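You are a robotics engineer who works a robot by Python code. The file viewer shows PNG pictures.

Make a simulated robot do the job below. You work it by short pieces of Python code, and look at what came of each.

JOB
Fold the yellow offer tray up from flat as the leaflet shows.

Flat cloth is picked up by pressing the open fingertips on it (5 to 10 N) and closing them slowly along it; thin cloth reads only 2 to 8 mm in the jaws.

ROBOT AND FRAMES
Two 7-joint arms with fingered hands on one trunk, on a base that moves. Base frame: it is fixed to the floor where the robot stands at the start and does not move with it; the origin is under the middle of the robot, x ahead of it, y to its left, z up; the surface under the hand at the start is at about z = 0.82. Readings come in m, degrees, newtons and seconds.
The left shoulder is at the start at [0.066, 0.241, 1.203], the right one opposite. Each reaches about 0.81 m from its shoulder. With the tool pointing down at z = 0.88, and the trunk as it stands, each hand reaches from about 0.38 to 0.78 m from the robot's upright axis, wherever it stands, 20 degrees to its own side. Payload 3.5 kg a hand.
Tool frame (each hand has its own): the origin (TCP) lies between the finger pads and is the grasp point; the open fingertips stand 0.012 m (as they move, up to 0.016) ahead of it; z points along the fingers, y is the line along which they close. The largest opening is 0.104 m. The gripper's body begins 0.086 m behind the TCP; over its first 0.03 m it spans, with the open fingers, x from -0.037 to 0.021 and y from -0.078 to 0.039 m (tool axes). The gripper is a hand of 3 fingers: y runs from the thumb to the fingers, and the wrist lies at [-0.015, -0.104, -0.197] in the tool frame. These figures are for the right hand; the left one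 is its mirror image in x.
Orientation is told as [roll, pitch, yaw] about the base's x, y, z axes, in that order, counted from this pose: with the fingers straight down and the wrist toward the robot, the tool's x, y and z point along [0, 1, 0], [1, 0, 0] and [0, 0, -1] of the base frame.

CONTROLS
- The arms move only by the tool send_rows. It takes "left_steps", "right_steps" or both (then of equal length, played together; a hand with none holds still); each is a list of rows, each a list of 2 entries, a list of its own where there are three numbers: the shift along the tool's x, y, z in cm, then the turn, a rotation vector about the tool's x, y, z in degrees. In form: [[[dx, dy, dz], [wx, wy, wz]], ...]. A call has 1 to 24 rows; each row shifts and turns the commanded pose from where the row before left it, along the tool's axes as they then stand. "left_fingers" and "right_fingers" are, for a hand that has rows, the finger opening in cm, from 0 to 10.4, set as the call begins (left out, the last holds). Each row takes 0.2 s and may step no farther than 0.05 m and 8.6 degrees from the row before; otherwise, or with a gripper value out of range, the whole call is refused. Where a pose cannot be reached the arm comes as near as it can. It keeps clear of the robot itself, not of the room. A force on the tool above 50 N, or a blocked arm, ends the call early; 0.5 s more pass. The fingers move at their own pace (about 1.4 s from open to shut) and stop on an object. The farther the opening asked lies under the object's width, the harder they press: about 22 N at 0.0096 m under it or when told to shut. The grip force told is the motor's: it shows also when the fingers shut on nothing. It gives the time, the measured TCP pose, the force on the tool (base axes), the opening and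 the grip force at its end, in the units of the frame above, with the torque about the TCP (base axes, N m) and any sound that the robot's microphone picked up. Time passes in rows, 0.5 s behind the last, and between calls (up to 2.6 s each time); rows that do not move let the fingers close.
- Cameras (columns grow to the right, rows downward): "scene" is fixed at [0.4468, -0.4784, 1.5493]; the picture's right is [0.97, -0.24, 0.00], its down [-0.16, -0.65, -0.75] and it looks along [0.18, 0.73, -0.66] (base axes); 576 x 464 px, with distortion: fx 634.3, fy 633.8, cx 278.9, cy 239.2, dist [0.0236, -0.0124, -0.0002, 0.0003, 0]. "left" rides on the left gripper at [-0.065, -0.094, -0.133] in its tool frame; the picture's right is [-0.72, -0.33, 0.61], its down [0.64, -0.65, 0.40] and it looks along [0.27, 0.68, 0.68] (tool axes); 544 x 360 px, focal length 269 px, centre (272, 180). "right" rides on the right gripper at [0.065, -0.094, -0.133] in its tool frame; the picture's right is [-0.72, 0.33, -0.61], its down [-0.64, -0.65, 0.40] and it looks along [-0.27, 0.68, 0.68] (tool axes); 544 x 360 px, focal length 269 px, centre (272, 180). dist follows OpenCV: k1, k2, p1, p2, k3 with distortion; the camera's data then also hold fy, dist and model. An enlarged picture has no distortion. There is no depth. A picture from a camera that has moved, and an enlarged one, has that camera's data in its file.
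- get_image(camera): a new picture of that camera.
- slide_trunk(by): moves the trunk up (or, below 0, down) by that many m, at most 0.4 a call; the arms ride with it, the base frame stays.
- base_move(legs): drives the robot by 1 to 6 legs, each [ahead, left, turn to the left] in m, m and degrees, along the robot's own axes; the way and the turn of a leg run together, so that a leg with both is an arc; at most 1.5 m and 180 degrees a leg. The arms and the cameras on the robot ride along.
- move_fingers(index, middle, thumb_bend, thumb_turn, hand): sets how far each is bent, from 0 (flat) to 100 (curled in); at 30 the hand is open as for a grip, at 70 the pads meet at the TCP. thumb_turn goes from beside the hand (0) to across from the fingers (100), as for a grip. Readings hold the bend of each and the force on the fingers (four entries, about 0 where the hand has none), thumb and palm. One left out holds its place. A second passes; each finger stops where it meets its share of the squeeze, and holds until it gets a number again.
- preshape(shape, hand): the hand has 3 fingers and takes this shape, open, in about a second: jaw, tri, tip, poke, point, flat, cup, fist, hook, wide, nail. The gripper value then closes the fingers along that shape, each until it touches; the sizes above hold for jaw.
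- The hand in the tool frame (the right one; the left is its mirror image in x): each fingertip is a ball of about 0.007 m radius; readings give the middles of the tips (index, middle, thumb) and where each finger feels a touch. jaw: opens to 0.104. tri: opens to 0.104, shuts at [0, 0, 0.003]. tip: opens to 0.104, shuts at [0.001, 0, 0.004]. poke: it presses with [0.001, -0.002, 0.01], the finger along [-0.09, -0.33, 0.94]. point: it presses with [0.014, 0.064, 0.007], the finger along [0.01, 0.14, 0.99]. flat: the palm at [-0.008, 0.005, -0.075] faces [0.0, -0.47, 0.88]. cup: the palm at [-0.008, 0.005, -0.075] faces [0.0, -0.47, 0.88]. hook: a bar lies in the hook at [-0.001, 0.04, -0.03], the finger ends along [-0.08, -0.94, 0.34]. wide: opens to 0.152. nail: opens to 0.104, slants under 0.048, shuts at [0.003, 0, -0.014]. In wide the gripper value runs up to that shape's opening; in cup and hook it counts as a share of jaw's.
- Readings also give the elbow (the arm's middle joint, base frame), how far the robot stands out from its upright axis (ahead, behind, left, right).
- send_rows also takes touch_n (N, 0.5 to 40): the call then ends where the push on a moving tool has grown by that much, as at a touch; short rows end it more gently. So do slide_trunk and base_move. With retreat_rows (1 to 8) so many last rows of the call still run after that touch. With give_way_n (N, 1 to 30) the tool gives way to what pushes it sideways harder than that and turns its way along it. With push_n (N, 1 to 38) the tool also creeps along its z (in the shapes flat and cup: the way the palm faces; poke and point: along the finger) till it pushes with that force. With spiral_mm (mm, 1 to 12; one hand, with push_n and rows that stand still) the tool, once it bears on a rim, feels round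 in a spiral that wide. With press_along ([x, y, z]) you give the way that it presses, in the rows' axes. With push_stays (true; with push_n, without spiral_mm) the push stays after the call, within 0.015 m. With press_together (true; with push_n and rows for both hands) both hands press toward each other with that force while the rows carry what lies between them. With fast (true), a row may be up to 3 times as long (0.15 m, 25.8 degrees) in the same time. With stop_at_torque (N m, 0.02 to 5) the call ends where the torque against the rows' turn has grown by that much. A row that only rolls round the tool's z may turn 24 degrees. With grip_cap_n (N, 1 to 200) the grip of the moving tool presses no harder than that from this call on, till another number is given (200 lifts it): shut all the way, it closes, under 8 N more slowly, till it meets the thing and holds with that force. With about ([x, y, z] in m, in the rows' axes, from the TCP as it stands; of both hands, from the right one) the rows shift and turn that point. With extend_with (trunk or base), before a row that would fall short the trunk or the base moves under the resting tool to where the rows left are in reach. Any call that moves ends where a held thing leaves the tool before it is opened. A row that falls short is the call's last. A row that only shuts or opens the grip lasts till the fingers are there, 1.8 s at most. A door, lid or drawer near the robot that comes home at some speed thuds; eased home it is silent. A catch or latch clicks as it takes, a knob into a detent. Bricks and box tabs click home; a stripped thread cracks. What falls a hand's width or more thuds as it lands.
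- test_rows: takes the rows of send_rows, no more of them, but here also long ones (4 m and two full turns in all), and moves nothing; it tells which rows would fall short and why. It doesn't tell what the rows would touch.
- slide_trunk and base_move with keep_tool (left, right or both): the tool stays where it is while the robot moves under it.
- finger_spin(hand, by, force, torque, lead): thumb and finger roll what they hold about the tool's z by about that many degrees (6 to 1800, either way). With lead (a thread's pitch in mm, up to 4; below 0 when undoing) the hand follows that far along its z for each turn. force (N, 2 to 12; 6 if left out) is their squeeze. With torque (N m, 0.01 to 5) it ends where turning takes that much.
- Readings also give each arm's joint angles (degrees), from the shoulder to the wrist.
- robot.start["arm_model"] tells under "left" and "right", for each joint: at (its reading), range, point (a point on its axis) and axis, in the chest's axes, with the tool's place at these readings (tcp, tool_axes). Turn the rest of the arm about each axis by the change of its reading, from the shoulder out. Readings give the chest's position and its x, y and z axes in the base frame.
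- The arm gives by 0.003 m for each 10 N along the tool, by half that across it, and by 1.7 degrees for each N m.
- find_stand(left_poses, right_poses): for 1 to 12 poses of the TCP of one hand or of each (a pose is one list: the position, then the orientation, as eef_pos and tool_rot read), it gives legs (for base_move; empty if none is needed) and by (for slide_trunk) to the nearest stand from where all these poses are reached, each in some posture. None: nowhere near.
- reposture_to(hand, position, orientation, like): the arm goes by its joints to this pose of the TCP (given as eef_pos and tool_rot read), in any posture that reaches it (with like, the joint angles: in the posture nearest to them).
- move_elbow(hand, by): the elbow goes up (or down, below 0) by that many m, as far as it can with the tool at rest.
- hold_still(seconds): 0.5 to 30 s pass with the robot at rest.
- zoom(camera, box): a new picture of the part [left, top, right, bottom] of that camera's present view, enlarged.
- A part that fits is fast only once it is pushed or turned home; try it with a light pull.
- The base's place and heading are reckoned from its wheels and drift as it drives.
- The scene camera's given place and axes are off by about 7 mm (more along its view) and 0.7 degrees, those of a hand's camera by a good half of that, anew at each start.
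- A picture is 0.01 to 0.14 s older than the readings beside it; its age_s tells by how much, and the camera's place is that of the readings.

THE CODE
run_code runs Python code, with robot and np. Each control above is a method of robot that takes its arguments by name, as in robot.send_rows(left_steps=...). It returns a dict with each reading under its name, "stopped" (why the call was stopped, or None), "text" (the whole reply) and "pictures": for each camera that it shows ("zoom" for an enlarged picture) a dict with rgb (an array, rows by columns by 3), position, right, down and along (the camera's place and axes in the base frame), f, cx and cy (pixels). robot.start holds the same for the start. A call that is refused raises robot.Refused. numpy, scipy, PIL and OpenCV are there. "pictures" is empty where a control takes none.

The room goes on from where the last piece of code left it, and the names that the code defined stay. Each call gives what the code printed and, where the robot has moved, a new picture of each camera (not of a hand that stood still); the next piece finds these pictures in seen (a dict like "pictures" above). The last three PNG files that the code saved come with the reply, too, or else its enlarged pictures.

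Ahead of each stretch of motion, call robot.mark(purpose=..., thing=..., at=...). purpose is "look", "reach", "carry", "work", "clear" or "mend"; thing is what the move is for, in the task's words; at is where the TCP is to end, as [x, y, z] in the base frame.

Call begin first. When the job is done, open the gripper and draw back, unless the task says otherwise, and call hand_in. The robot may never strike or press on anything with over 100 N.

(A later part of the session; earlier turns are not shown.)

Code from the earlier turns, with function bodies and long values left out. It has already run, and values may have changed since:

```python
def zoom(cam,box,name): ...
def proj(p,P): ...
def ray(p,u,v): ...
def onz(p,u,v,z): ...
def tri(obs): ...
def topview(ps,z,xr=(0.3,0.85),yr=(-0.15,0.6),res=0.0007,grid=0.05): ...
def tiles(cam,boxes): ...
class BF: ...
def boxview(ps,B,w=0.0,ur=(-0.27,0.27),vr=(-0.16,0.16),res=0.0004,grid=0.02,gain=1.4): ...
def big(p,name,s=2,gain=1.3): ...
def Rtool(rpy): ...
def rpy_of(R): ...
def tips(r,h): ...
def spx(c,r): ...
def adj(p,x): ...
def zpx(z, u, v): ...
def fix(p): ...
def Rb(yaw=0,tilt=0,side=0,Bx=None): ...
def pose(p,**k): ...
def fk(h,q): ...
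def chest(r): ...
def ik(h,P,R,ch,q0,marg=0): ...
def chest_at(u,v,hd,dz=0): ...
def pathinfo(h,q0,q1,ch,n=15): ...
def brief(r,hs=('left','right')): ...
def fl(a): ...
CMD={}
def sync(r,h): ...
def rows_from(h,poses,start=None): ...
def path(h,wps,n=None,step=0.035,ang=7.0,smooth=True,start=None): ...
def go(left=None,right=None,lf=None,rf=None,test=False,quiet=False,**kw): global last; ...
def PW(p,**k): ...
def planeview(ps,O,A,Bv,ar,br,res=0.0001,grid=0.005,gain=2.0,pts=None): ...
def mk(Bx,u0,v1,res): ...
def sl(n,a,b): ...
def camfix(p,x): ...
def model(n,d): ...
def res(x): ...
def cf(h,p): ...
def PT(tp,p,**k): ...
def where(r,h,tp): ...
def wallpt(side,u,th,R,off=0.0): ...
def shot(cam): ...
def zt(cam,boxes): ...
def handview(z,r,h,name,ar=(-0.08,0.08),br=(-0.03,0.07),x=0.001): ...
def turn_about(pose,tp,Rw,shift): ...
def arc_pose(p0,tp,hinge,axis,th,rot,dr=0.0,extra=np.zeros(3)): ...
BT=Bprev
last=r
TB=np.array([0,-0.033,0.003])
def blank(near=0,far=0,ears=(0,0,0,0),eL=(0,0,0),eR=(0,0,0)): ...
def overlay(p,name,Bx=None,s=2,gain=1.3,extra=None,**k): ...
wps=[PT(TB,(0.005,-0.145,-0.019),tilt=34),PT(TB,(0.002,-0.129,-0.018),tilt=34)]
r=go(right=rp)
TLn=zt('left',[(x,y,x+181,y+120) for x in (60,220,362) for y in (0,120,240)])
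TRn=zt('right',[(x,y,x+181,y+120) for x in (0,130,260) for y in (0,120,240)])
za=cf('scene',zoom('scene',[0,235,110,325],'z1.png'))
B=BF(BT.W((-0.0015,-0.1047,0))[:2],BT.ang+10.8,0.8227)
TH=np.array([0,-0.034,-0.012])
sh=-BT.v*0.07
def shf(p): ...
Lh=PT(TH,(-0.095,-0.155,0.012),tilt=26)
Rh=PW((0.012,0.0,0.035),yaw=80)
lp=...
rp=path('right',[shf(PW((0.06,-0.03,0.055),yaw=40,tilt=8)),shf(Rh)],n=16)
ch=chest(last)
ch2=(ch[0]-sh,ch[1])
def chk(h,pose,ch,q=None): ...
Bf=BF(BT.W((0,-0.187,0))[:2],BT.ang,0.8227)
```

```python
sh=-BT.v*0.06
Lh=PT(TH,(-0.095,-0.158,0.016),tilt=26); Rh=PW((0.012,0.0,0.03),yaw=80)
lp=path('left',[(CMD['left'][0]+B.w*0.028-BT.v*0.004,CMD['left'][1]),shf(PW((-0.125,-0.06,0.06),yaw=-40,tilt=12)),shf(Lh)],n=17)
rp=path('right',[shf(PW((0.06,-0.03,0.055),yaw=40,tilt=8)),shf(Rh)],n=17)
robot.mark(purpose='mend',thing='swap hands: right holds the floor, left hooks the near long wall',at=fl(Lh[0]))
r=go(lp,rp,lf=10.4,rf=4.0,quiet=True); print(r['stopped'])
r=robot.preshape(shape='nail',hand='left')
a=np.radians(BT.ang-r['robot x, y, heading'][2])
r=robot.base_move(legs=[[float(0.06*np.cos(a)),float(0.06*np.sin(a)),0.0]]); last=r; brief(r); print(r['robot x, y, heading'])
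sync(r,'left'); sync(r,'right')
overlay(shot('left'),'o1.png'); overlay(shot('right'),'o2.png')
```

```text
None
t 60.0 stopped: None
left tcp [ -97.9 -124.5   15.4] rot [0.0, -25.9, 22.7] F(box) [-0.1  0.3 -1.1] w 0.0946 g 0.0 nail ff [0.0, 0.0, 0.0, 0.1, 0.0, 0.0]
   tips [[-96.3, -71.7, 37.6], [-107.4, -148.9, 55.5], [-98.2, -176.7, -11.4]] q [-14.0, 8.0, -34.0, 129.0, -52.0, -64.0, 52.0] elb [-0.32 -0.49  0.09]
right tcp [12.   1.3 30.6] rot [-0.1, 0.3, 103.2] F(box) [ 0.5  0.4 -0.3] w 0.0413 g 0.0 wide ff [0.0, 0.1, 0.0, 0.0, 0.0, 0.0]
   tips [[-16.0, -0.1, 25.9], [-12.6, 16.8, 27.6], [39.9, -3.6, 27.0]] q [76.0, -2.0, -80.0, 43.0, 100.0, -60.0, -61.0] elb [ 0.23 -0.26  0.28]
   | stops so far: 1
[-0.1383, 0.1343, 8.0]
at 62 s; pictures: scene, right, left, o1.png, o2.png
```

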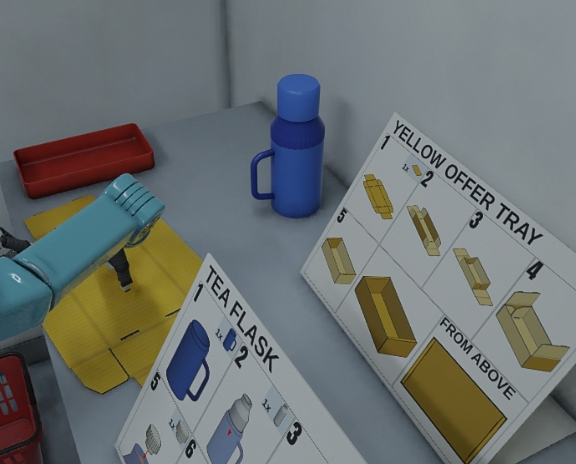

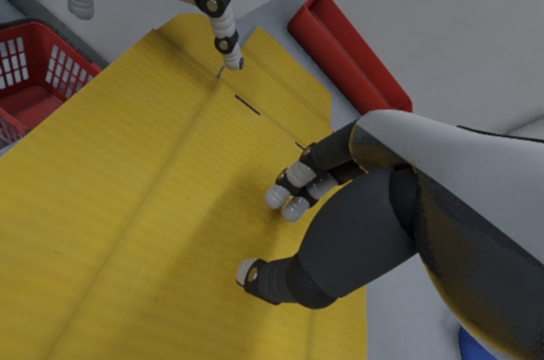

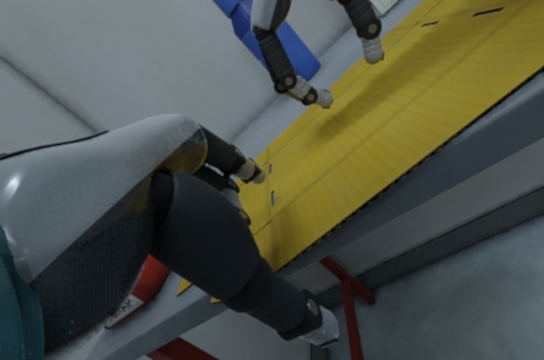

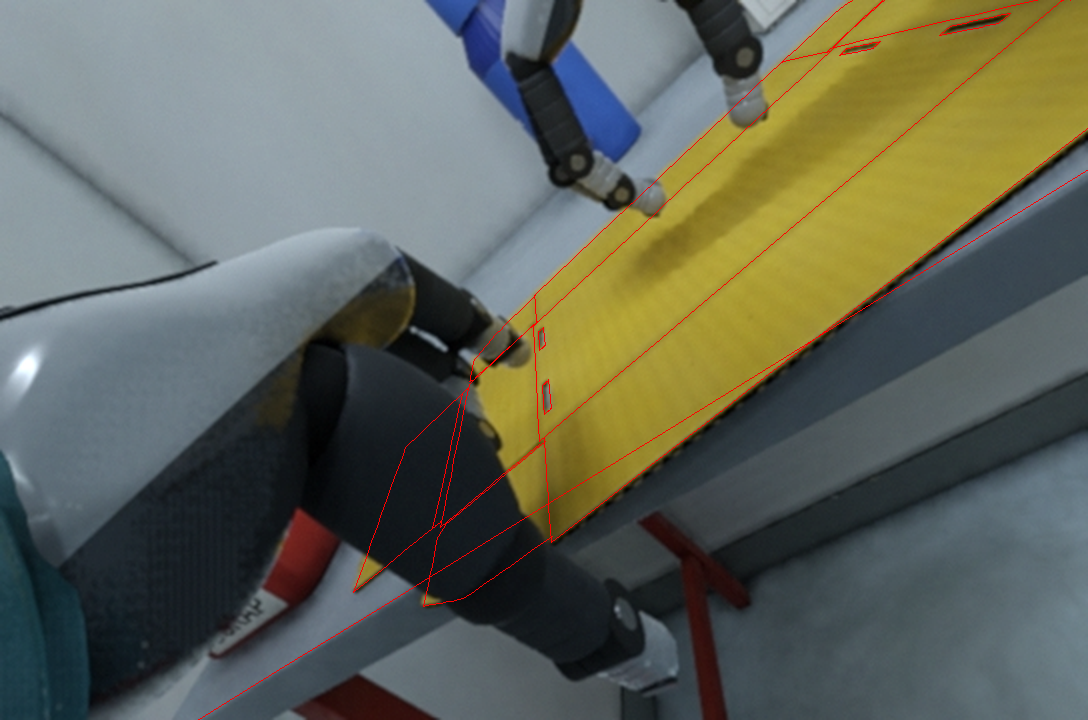

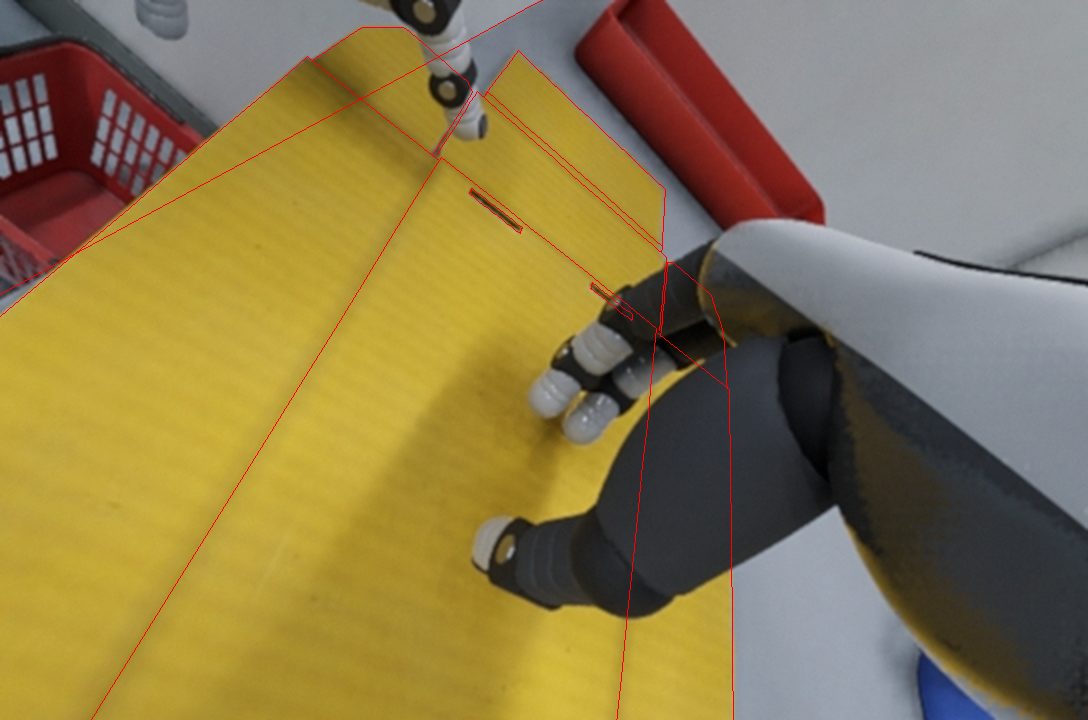

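```python
robot.mark(purpose='work',thing='hold the tray floor down',at=fl(B.W((0.012,0,0.012))))
rp=path('right',[PW((0.012,0,0.015),yaw=80)],n=2); rp+=[rp[-1]]*4
r=go(right=rp,push_n=28,push_stays=True,quiet=True); print(r['right_contact_force'])
robot.mark(purpose='reach',thing='underside of the near long wall',at=fl(PT(TH,(-0.098,-0.127,-0.013),tilt=27)[0]))
lp=path('left',[PT(TH,(-0.098,-0.152,-0.010),tilt=27),PT(TH,(-0.098,-0.143,-0.014),tilt=27),PT(TH,(-0.098,-0.128,-0.014),tilt=27)],step=0.008)
r=go(left=lp,lf=5.2); print(r['left_fingertips'])
a=zoom('left',[220,200,370,320],'z1.png')
```

```text
[-1.4, -1.9, 28.4]
t 67.1 stopped: None
left tcp [-97.3 -92.4  -9.8] rot [0.0, -26.9, 23.4] F(box) [-0.4 -0.1  0.4] w 0.0518 g 0.0 nail ff [0.0, 0.0, 0.1, 0.1, 0.0, 0.0]
   tips [[-97.1, -68.0, 14.6], [-106.5, -117.7, 29.9], [-96.7, -128.3, -15.0]] q [-7.0, 12.0, -34.0, 121.0, -50.0, -63.0, 59.0] elb [-0.33 -0.44  0.09]
right tcp [11.2  1.7 12.5] rot [-0.3, 0.2, 103.2] F(box) [ 1.8 -2.5 27.6] w 0.0415 g 3.8 wide ff [7.0, 0.3, 0.1, 0.0, 20.1, 0.0]
   tips [[-14.7, 0.6, 8.9], [-12.7, 16.8, 9.7], [39.6, -4.7, 9.8]] q [74.0, -5.0, -79.0, 37.0, 99.0, -60.0, -65.0] elb [ 0.21 -0.26  0.27]
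   | right_touch: [[0.0103, 0.0263, 0.0108], -, [0.0036, -0.0321, 0.0111]]
   | left joints allow a turn about the tool's z of: [330.0, -20.0]
   | stops so far: 1
[[-0.0002, 0.0328, -0.0107], [0.0092, -0.0046, -0.0468], [-0.0006, -0.0344, -0.0116]]
at 67 s; pictures: scene, right, left, z1.png
```

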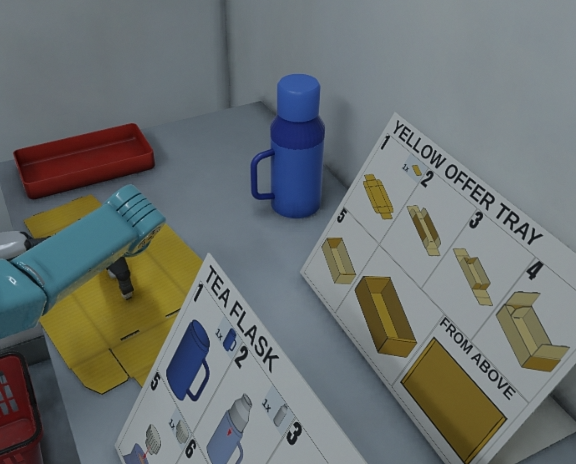

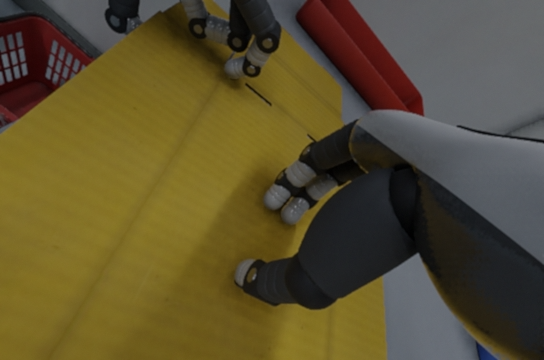

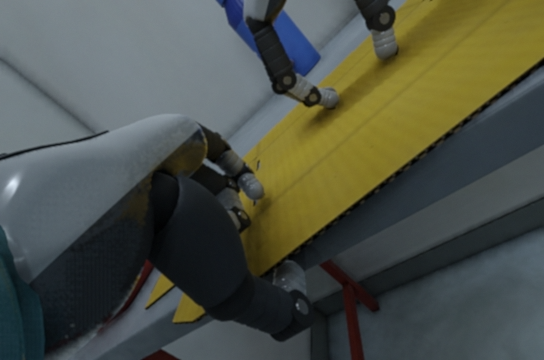

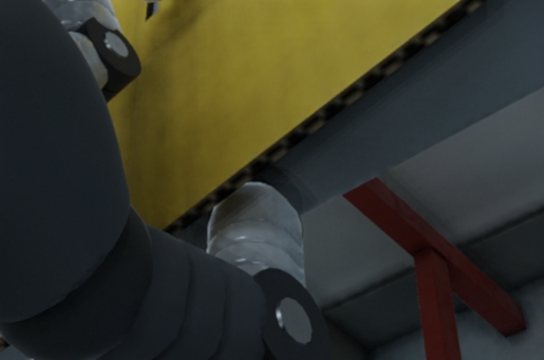

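```python
robot.mark(purpose='work',thing='fold up the near long wall',at=fl(PT(TH,wallpt(-1,-0.09,115,0.050,0.0105),tilt=10)[0]))
lp=[PT(TH,wallpt(-1,-0.098,th,rho,0.0105),tilt=tl) for th,rho,tl in((0,.0565,27),(5,.0565,26),(11,.056,25),(17,.055,24),(22,.054,23))]; lp+=[lp[-1]]*2
r=go(left=lp); print(where(r,'left',TH),r['left_fingertips'])
overlay(shot('right'),'o2.png',near=22)
```

```text
t 68.6 stopped: None
left tcp [-97.8 -89.1   9.2] rot [-0.2, -23.2, 23.3] F(box) [-0.7 -3.  -5.1] w 0.0529 g 0.0 nail ff [0.1, 0.1, 0.0, 0.0, 5.7, 0.1]
   tips [[-97.6, -63.2, 32.0], [-107.2, -111.8, 50.4], [-97.5, -125.5, 5.9]] q [-5.0, 12.0, -33.0, 126.0, -43.0, -69.0, 51.0] elb [-0.32 -0.43  0.09]
right tcp [11.2  1.8 12.5] rot [-0.3, 0.2, 103.2] F(box) [ 1.4 -2.2 27.5] w 0.0415 g 3.0 wide ff [6.9, 0.2, 0.1, 0.0, 19.9, 0.0]
   tips [[-14.7, 0.7, 8.9], [-12.7, 16.9, 9.7], [39.7, -4.6, 9.8]] q [74.0, -5.0, -79.0, 37.0, 99.0, -60.0, -65.0] elb [ 0.21 -0.26  0.27]
   | left_mean force: [-2.81, -0.62, -4.98]
   | left_touch: [-, -, [-0.0007, -0.0322, -0.0157]]
   | right_mean force: [-1.17, -2.18, 27.05]
   | right_touch: [[0.0103, 0.0256, 0.0111], -, [0.004, -0.0321, 0.0108]]
   | left joints allow a turn about the tool's z of: [320.0, -20.0]
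   | stops so far: 1
[ -97.9 -125.1    6.8] [[-0.0002, 0.0328, -0.0107], [0.0092, -0.0046, -0.0468], [-0.0004, -0.0348, -0.0113]]
at 69 s; pictures: scene, left, o2.png
```

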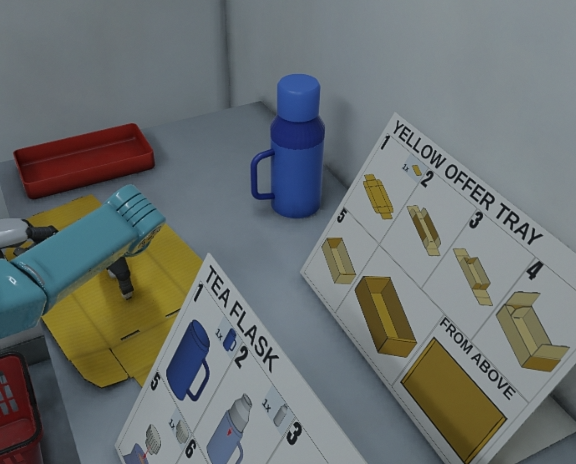

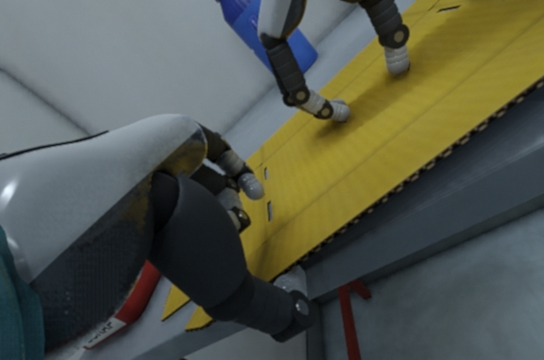

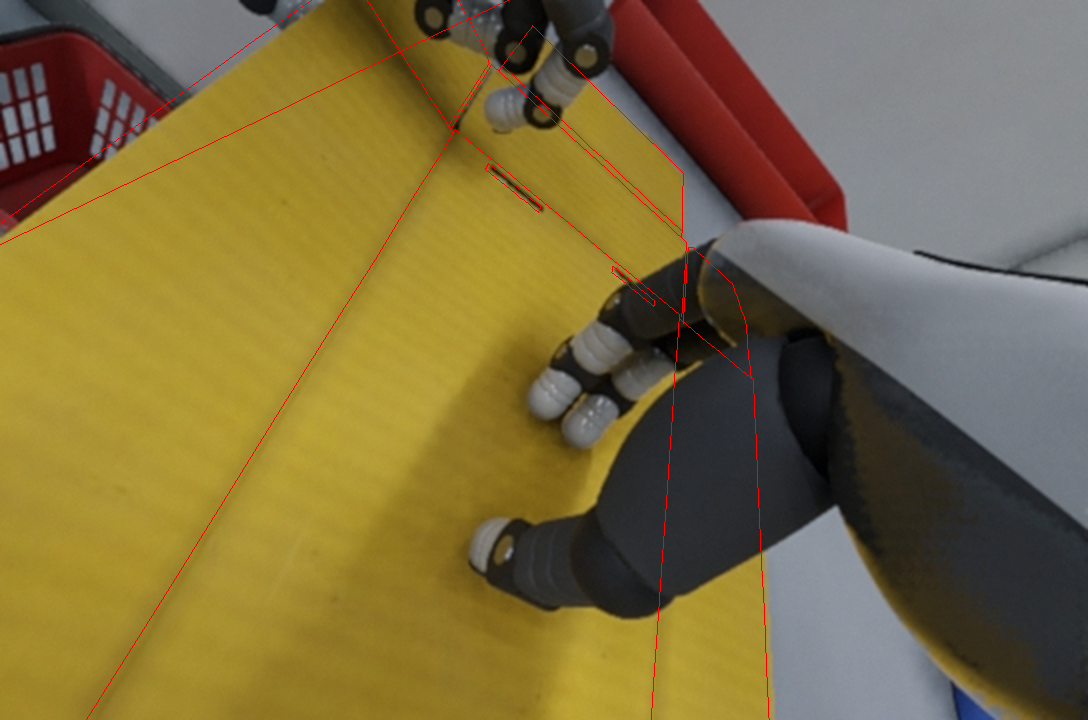

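```python
lp=[PT(TH,wallpt(-1,u,th,rho,0.009),tilt=tl) for th,rho,tl,u in((28,.054,22,-.097),(35,.054,21,-.095),(42,.054,20,-.092),(50,.054,19,-.089))]; lp+=[lp[-1]]*2
r=go(left=lp); print(where(r,'left',TH),r['left_fingertips'])
overlay(shot('right'),'o2.png',near=45)
```

```text
t 70.5 stopped: None
left tcp [-89.2 -78.   33.3] rot [0.2, -19.2, 23.0] F(box) [-2.4 -2.8 -3.1] w 0.0521 g 0.0 nail ff [0.0, 0.0, 0.1, 0.0, 4.2, 0.0]
   tips [[-88.8, -50.6, 54.2], [-98.4, -97.7, 76.0], [-89.4, -113.7, 33.5]] q [5.0, 13.0, -35.0, 128.0, -34.0, -81.0, 48.0] elb [-0.32 -0.39  0.08]
right tcp [11.1  1.9 12.5] rot [-0.3, 0.3, 103.2] F(box) [ 0.9 -1.9 26.2] w 0.0412 g 3.2 wide ff [6.8, 0.3, 0.1, 0.0, 20.0, 0.0]
   tips [[-14.8, 0.7, 8.8], [-12.8, 16.9, 9.6], [39.6, -4.5, 9.8]] q [74.0, -5.0, -79.0, 37.0, 99.0, -60.0, -65.0] elb [ 0.21 -0.26  0.27]
   | left_mean force: [-3.9, 1.5, -4.26]
   | left_touch: [-, -, [-0.0002, -0.0295, -0.0151]]
   | right_mean force: [-0.65, -2.25, 26.6]
   | right_touch: [[0.0099, 0.0262, 0.0115], -, [0.0048, -0.0312, 0.0114]]
   | left joints allow a turn about the tool's z of: [320.0, -30.0]
   | stops so far: 1
[ -89.4 -114.1   33.5] [[-0.0002, 0.0328, -0.0107], [0.0092, -0.0046, -0.0468], [0.0, -0.0337, -0.0119]]
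at 70 s; pictures: scene, left, o2.png
```

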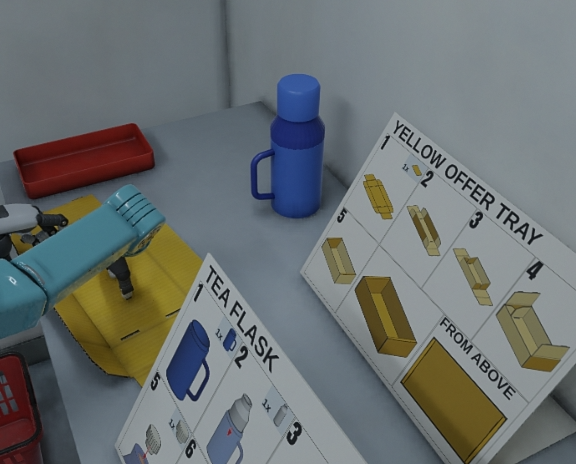

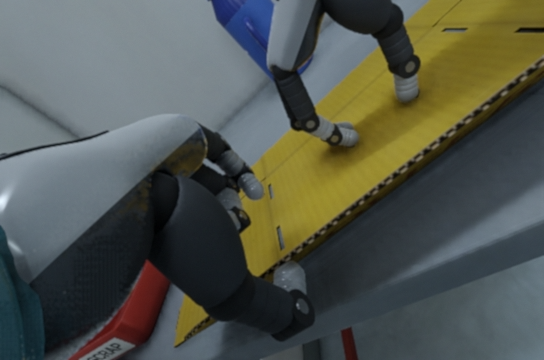

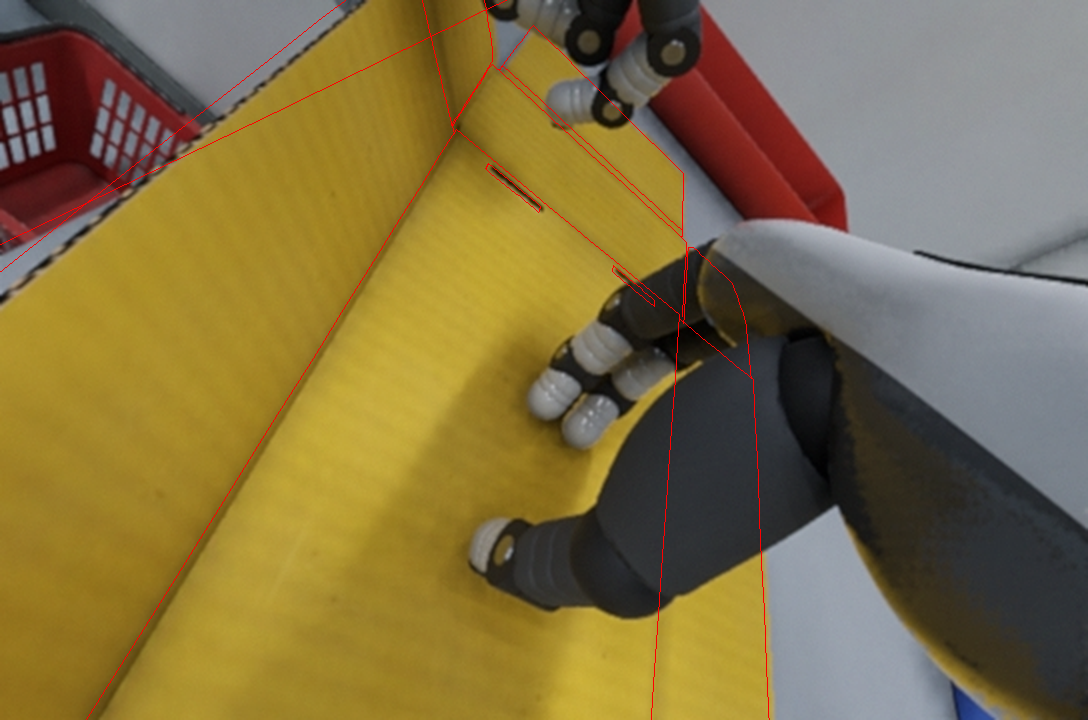

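```python
lp=[PT(TH,wallpt(-1,u,th,rho,o),tilt=tl) for th,rho,o,tl,u in((60,.054,.009,18,-.087),(71,.054,.009,17,-.086),(82,.055,.009,16,-.085),(92,.055,.0095,15,-.085),(101,.055,.010,14,-.085),(108,.055,.010,13,-.085))]; lp+=[lp[-1]]*2
r=go(left=lp); print(where(r,'left',TH),r['left_fingertips'])
pA=shot('right')
lp=[PT(TH,wallpt(-1,-.085,th,.054,.010),tilt=13) for th in(98,88,78)]
r=go(left=lp)
pB=shot('right')
overlay(pA,'o1.png',near=108); overlay(pB,'o2.png',near=90)
```

```text
t 72.2 stopped: None
left tcp [-83.9 -29.4  50.7] rot [0.0, -13.0, 23.3] F(box) [ 0.4 -4.3 -1.6] w 0.0514 g 0.0 nail ff [0.0, 0.0, 0.0, 0.0, 3.7, 0.0]
   tips [[-83.7, 0.1, 68.5], [-93.2, -44.4, 95.3], [-79.1, -65.1, 54.8]] q [17.0, 13.0, -31.0, 121.0, -20.0, -89.0, 44.0] elb [-0.3  -0.32  0.09]
right tcp [11.4  1.8 12.6] rot [-0.3, 0.2, 103.2] F(box) [ 1.4 -0.6 26.7] w 0.0411 g 3.2 wide ff [6.5, 0.1, 0.0, 0.0, 20.3, 0.0]
   tips [[-14.4, 0.7, 9.0], [-12.5, 16.9, 9.8], [40.2, -3.9, 9.7]] q [74.0, -5.0, -79.0, 37.0, 99.0, -60.0, -66.0] elb [ 0.21 -0.26  0.27]
   | left_mean force: [-4.15, -1.16, -1.12]
   | left_touch: [-, -, [-0.0008, -0.0302, -0.0033]]
   | right_mean force: [-0.68, -1.61, 27.04]
   | right_touch: [[0.0094, 0.0253, 0.0109], -, [0.0037, -0.0317, 0.0107]]
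   | left joints allow a turn about the tool's z of: [260.0, -40.0]
   | stops so far: 1
[-84.  -65.2  54.7] [[-0.0002, 0.0328, -0.0107], [0.0092, -0.0046, -0.0468], [-0.0049, -0.0338, -0.012]]
t 73.3 stopped: None
left tcp [-84.1 -56.8  46.5] rot [0.1, -13.3, 23.5] F(box) [ 0.3 -1.1  0.2] w 0.0514 g 0.0 nail ff [0.0, 0.0, 0.1, 0.0, 1.5, 0.0]
   tips [[-84.0, -27.3, 64.5], [-93.2, -72.1, 91.0], [-82.3, -92.1, 50.8]] q [13.0, 13.0, -33.0, 125.0, -24.0, -90.0, 45.0] elb [-0.31 -0.34  0.09]
right tcp [11.4  1.9 12.5] rot [-0.3, 0.2, 103.2] F(box) [ 1.9 -2.  27.5] w 0.0411 g 3.5 wide ff [6.9, 0.1, 0.0, 0.0, 20.2, 0.1]
   tips [[-14.5, 0.7, 8.9], [-12.6, 16.9, 9.7], [40.3, -4.7, 10.1]] q [74.0, -5.0, -79.0, 37.0, 99.0, -60.0, -66.0] elb [ 0.21 -0.26  0.27]
   | left_touch: [-, -, [-0.0016, -0.0265, -0.0125]]
   | right_touch: [[0.0103, 0.0257, 0.0108], -, [0.0035, -0.0322, 0.0112]]
   | left joints allow a turn about the tool's z of: [280.0, -40.0]
   | stops so far: 1
at 73 s; pictures: scene, left, o1.png, o2.png
```

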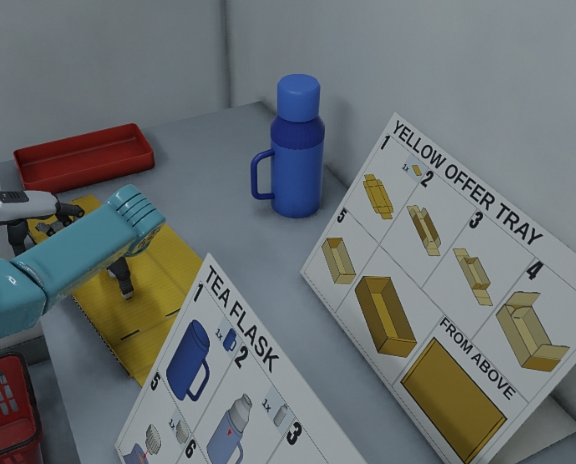

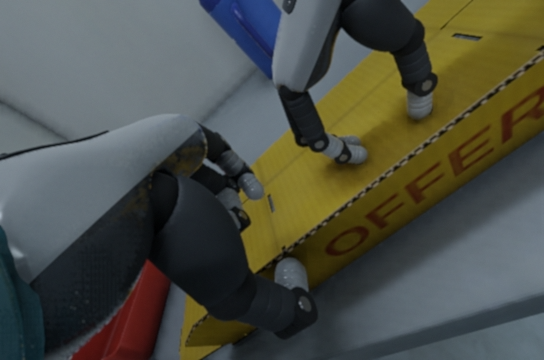

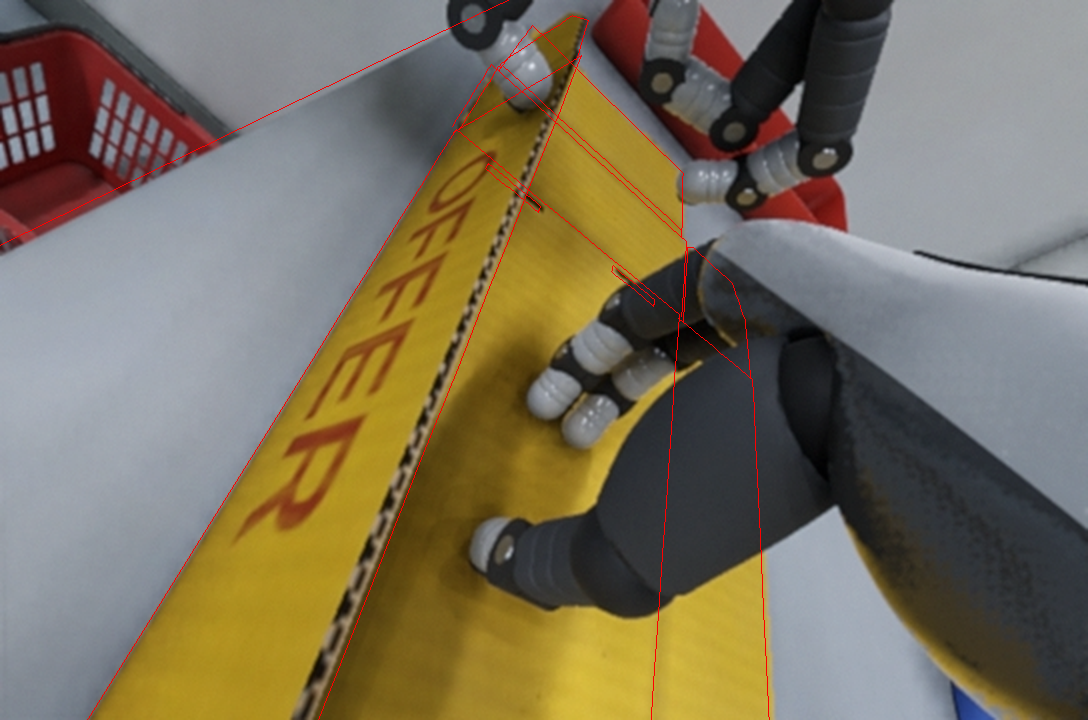

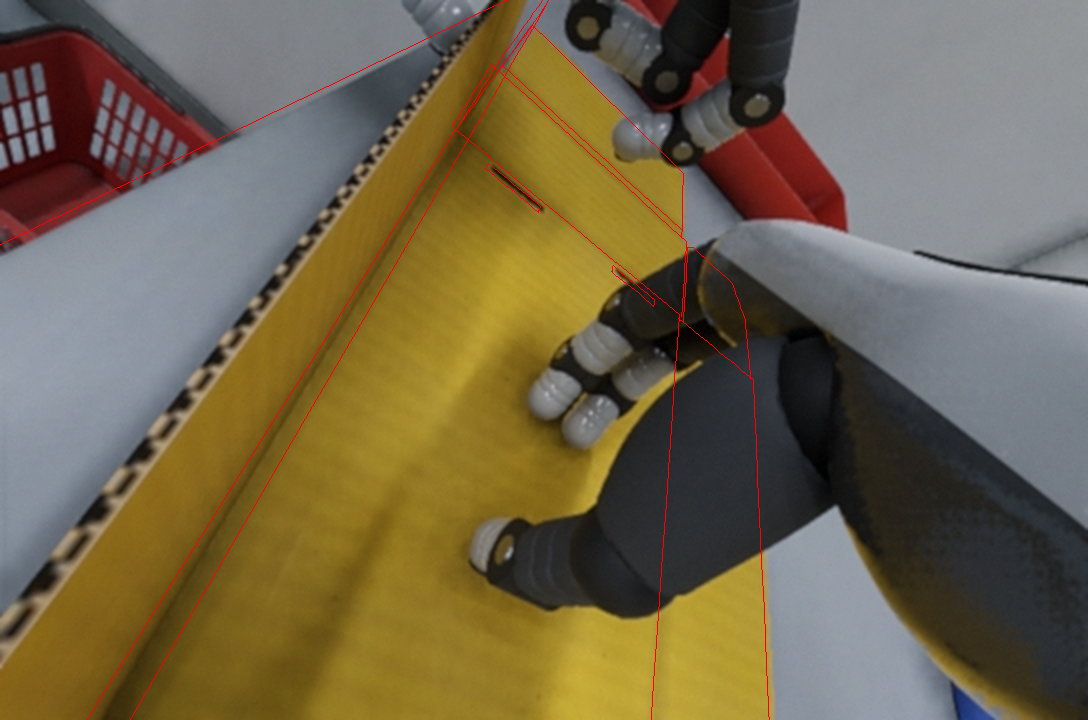

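```python
lp=[PT(TH,wallpt(-1,u,th,rho,o),tilt=tl) for th,rho,o,tl,u in((92,.055,.0095,13,-.086),(106,.055,.010,12,-.087),(117,.056,.0105,11,-.088),(126,.057,.011,10,-.088),(132,.057,.011,10,-.088))]; lp+=[lp[-1]]*2
r=go(left=lp); print(where(r,'left',TH),r['left_fingertips'])
pA=shot('right')
lp=[PT(TH,wallpt(-1,-.087,th,.055,.0105),tilt=11) for th in(118,104,90,76)]
r=go(left=lp)
pB=shot('right')
overlay(pA,'o1.png',near=130); overlay(pB,'o2.png',near=88)
```

```text
t 74.9 stopped: None
left tcp [-87.5  -6.8  43.5] rot [-0.1, -10.0, 23.5] F(box) [ 0.6 -3.5  1.9] w 0.0514 g 0.0 nail ff [0.1, 0.0, 0.0, 0.1, 3.7, 0.0]
   tips [[-87.4, 23.7, 59.7], [-96.7, -19.5, 88.8], [-85.6, -42.5, 49.9]] q [20.0, 12.0, -28.0, 116.0, -15.0, -88.0, 42.0] elb [-0.29 -0.31  0.1 ]
right tcp [11.4  1.9 12.6] rot [-0.5, 0.2, 103.2] F(box) [ 1.6 -0.7 26.8] w 0.0411 g 3.0 wide ff [6.7, 0.1, 0.0, 0.1, 20.0, 0.0]
   tips [[-14.5, 0.8, 9.0], [-12.6, 16.9, 9.8], [40.2, -3.2, 10.0]] q [74.0, -5.0, -79.0, 37.0, 99.0, -60.0, -66.0] elb [ 0.21 -0.26  0.27]
   | left_mean force: [-3.88, -1.66, 0.88]
   | left_touch: [-, -, [0.002, -0.0297, -0.004]]
   | right_mean force: [-0.39, -1.61, 26.18]
   | right_touch: [[0.0097, 0.0256, 0.0109], -, [0.0041, -0.0323, 0.0111]]
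   | left joints allow a turn about the tool's z of: [250.0, -60.0]
   | stops so far: 1
[-87.4 -42.3  49.4] [[-0.0002, 0.0328, -0.0107], [0.0092, -0.0046, -0.0468], [-0.0018, -0.0341, -0.0125]]
t 76.2 stopped: None
left tcp [-86.8 -58.5  45.7] rot [-0.1, -10.9, 23.5] F(box) [ 2.  -0.5 -1. ] w 0.0519 g 0.0 nail ff [0.0, 0.0, 0.0, 0.0, 0.4, 0.1]
   tips [[-86.7, -28.3, 62.4], [-96.0, -71.9, 90.8], [-84.9, -94.3, 51.5]] q [14.0, 13.0, -32.0, 126.0, -21.0, -91.0, 44.0] elb [-0.3  -0.34  0.09]
right tcp [11.3  1.9 12.5] rot [-0.3, 0.2, 103.3] F(box) [ 1.7 -1.5 27. ] w 0.0412 g 2.5 wide ff [6.7, 0.2, 0.0, 0.1, 20.3, 0.0]
   tips [[-14.6, 0.7, 8.9], [-12.7, 16.9, 9.7], [39.4, -3.7, 9.8]] q [74.0, -5.0, -79.0, 37.0, 99.0, -60.0, -65.0] elb [ 0.21 -0.26  0.27]
   | left_touch: [-, -, [-0.0025, -0.0267, -0.0137]]
   | right_touch: [[0.0099, 0.0258, 0.0108], -, [0.0041, -0.0317, 0.0106]]
   | left joints allow a turn about the tool's z of: [270.0, -40.0]
   | stops so far: 1
at 76 s; pictures: scene, o1.png, o2.png
```

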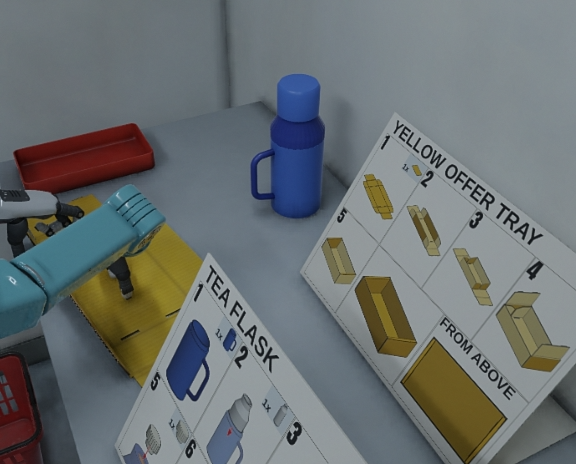

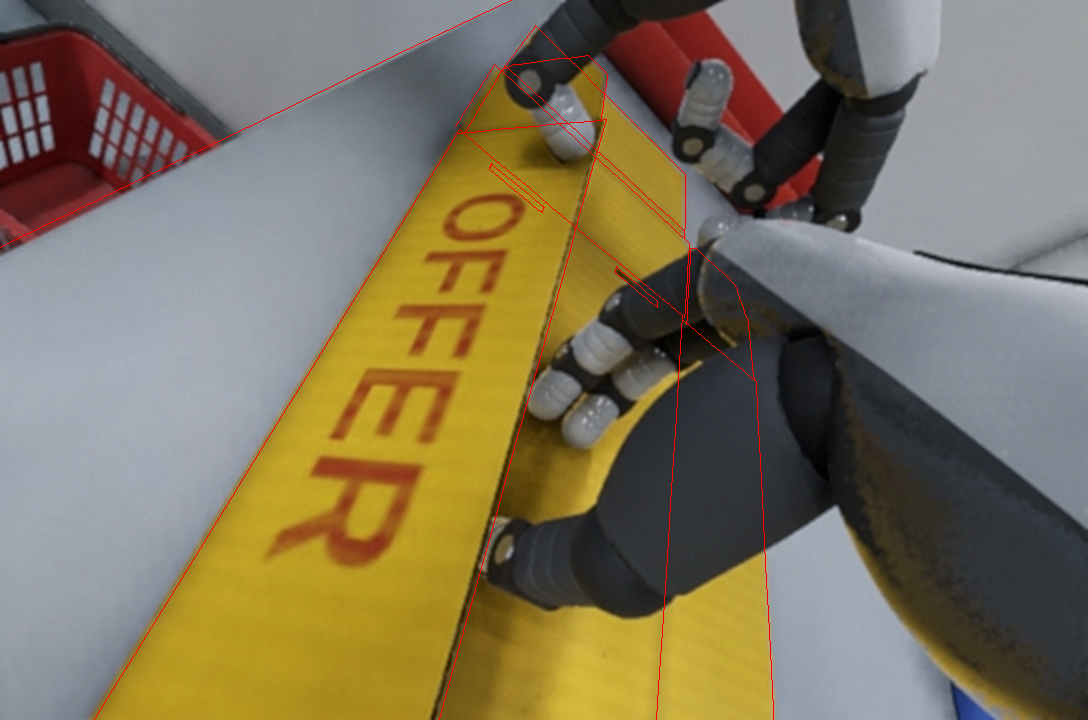

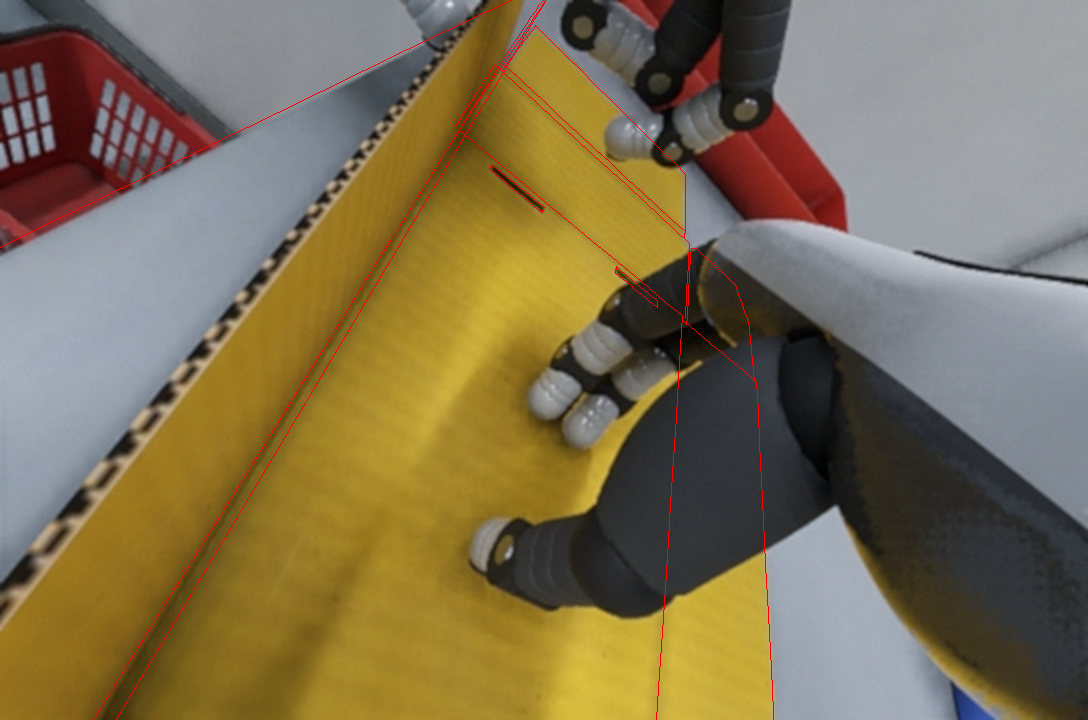

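```python
pin=PW(wallpt(-1,-0.075,72,0.046,0.0012),tilt=18)
robot.mark(purpose='reach',thing='near long wall, to pinch it',at=fl(pin[0]))
r=robot.preshape(shape='jaw',hand='left'); last=r
pC=shot('right')
lp=path('left',[pin],n=3); lp+=[lp[-1]]*5
r=go(left=lp,lf=0.0,grip_cap_n=12); print(r['left_fingertips'])
overlay(pC,'o1.png',near=70); overlay(shot('left'),'o2.png',near=72)
```

```text
t 79.2 stopped: None
left tcp [-73.2 -87.2  42.2] rot [0.0, -18.0, 23.5] F(box) [-0.1 -0.3 -0.6] w 0.0553 g 0.0 jaw ff [0.0, 0.0, 0.1, 0.0, 0.0, 0.0]
   tips [[-67.6, -53.3, 48.5], [-84.6, -55.2, 49.8], [-73.6, -119.8, 28.5]] q [8.0, 13.0, -40.0, 128.0, -34.0, -87.0, 50.0] elb [-0.31 -0.37  0.09]
right tcp [11.3  1.9 12.5] rot [-0.3, 0.2, 103.3] F(box) [ 0.2 -1.5 28.1] w 0.0412 g 3.2 wide ff [6.6, 0.2, 0.1, 0.0, 20.1, 0.0]
   tips [[-14.6, 0.7, 8.9], [-12.7, 16.9, 9.7], [39.4, -3.7, 9.8]] q [74.0, -5.0, -79.0, 37.0, 99.0, -60.0, -65.0] elb [ 0.21 -0.26  0.27]
   | left_mean force: [0.0, 0.12, 0.08]
   | right_mean force: [-0.38, -2.14, 27.11]
   | right_touch: [[0.0094, 0.0258, 0.0112], -, [0.004, -0.0319, 0.0109]]
   | left joints allow a turn about the tool's z of: [320.0, -30.0]
   | stops so far: 1
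[[-0.0057, 0.0342, 0.0045], [0.0113, 0.0328, 0.0027], [0.0005, -0.0352, 0.003]]
at 81 s; pictures: scene, left, o1.png, o2.png
```

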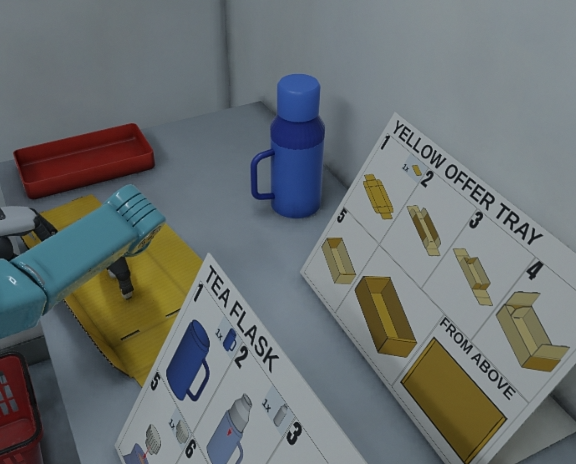

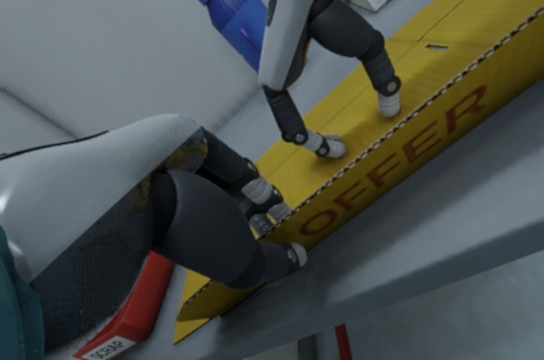

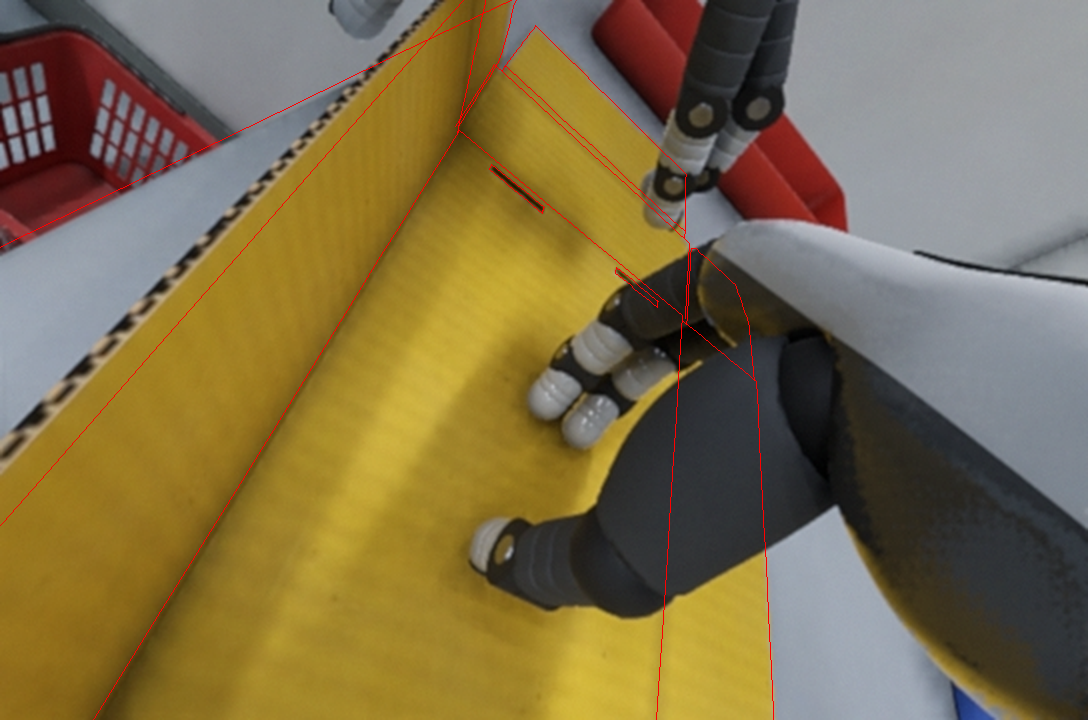

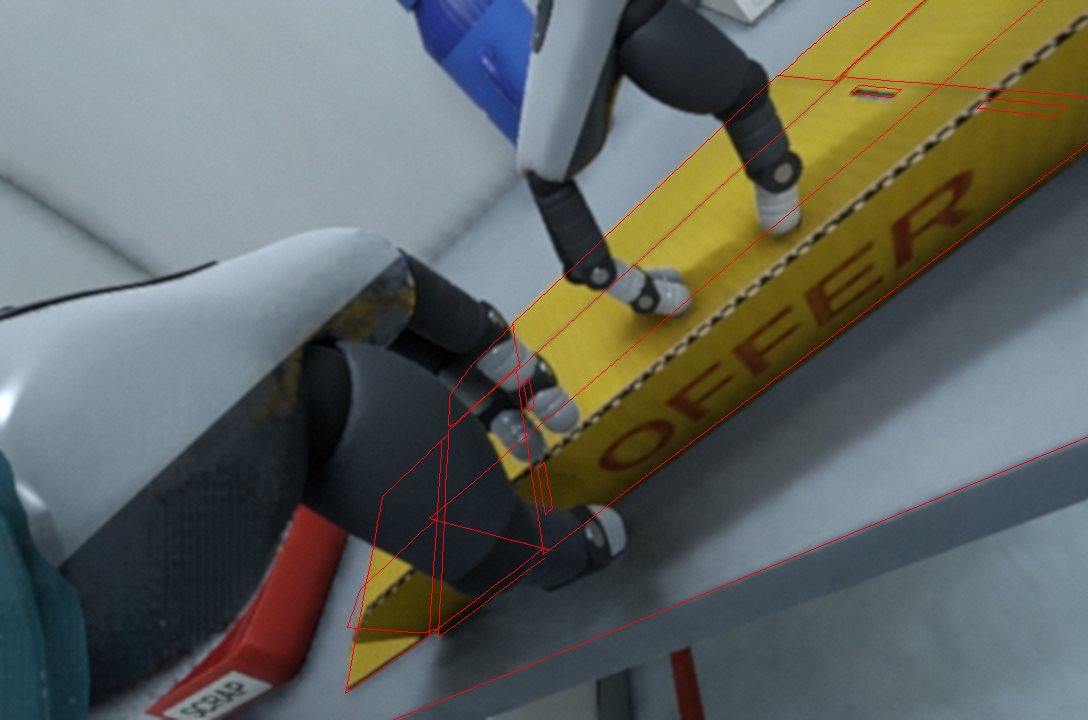

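```python
r=robot.hold_still(seconds=0.5); last=r; brief(r); print(r['left_fingertips'])
overlay(shot('right'),'o1.png',near=68); overlay(shot('left'),'o2.png',near=68)
```

```text
t 81.2 stopped: None
left tcp [-73.1 -87.4  42.1] rot [0.0, -18.0, 23.5] F(box) [ 0.2 -0.7 -0.1] w 0.0 g 11.6 jaw ff [2.0, 0.9, 0.0, 0.0, 2.9, 0.0]
   tips [[-66.8, -82.5, 39.8], [-84.5, -81.7, 39.3], [-73.9, -96.7, 35.6]] q [8.0, 13.0, -40.0, 128.0, -34.0, -87.0, 50.0] elb [-0.31 -0.37  0.09]
right tcp [11.3  1.9 12.5] rot [-0.3, 0.2, 103.3] F(box) [ 2.1 -2.  28.4] w 0.0411 g 2.6 wide ff [6.7, 0.2, 0.1, 0.1, 20.5, 0.1]
   tips [[-14.6, 0.7, 8.9], [-12.7, 16.9, 9.7], [39.4, -3.7, 9.8]] q [74.0, -5.0, -79.0, 37.0, 99.0, -60.0, -65.0] elb [ 0.21 -0.26  0.27]
   | left_mean force: [0.1, 0.2, 0.02]
   | left_touch: [[-0.0063, -0.002, 0.0051], [0.011, -0.0017, 0.0051], [0.0005, -0.0051, 0.0024]]
   | right_mean force: [-0.69, -2.19, 27.2]
   | right_touch: [[0.0097, 0.0257, 0.0111], -, [0.0042, -0.032, 0.0112]]
   | stops so far: 1
[[-0.0063, 0.0039, 0.0037], [0.0114, 0.0045, 0.0044], [0.0008, -0.0109, 0.0033]]
at 81 s; pictures: scene, left, o1.png, o2.png
```

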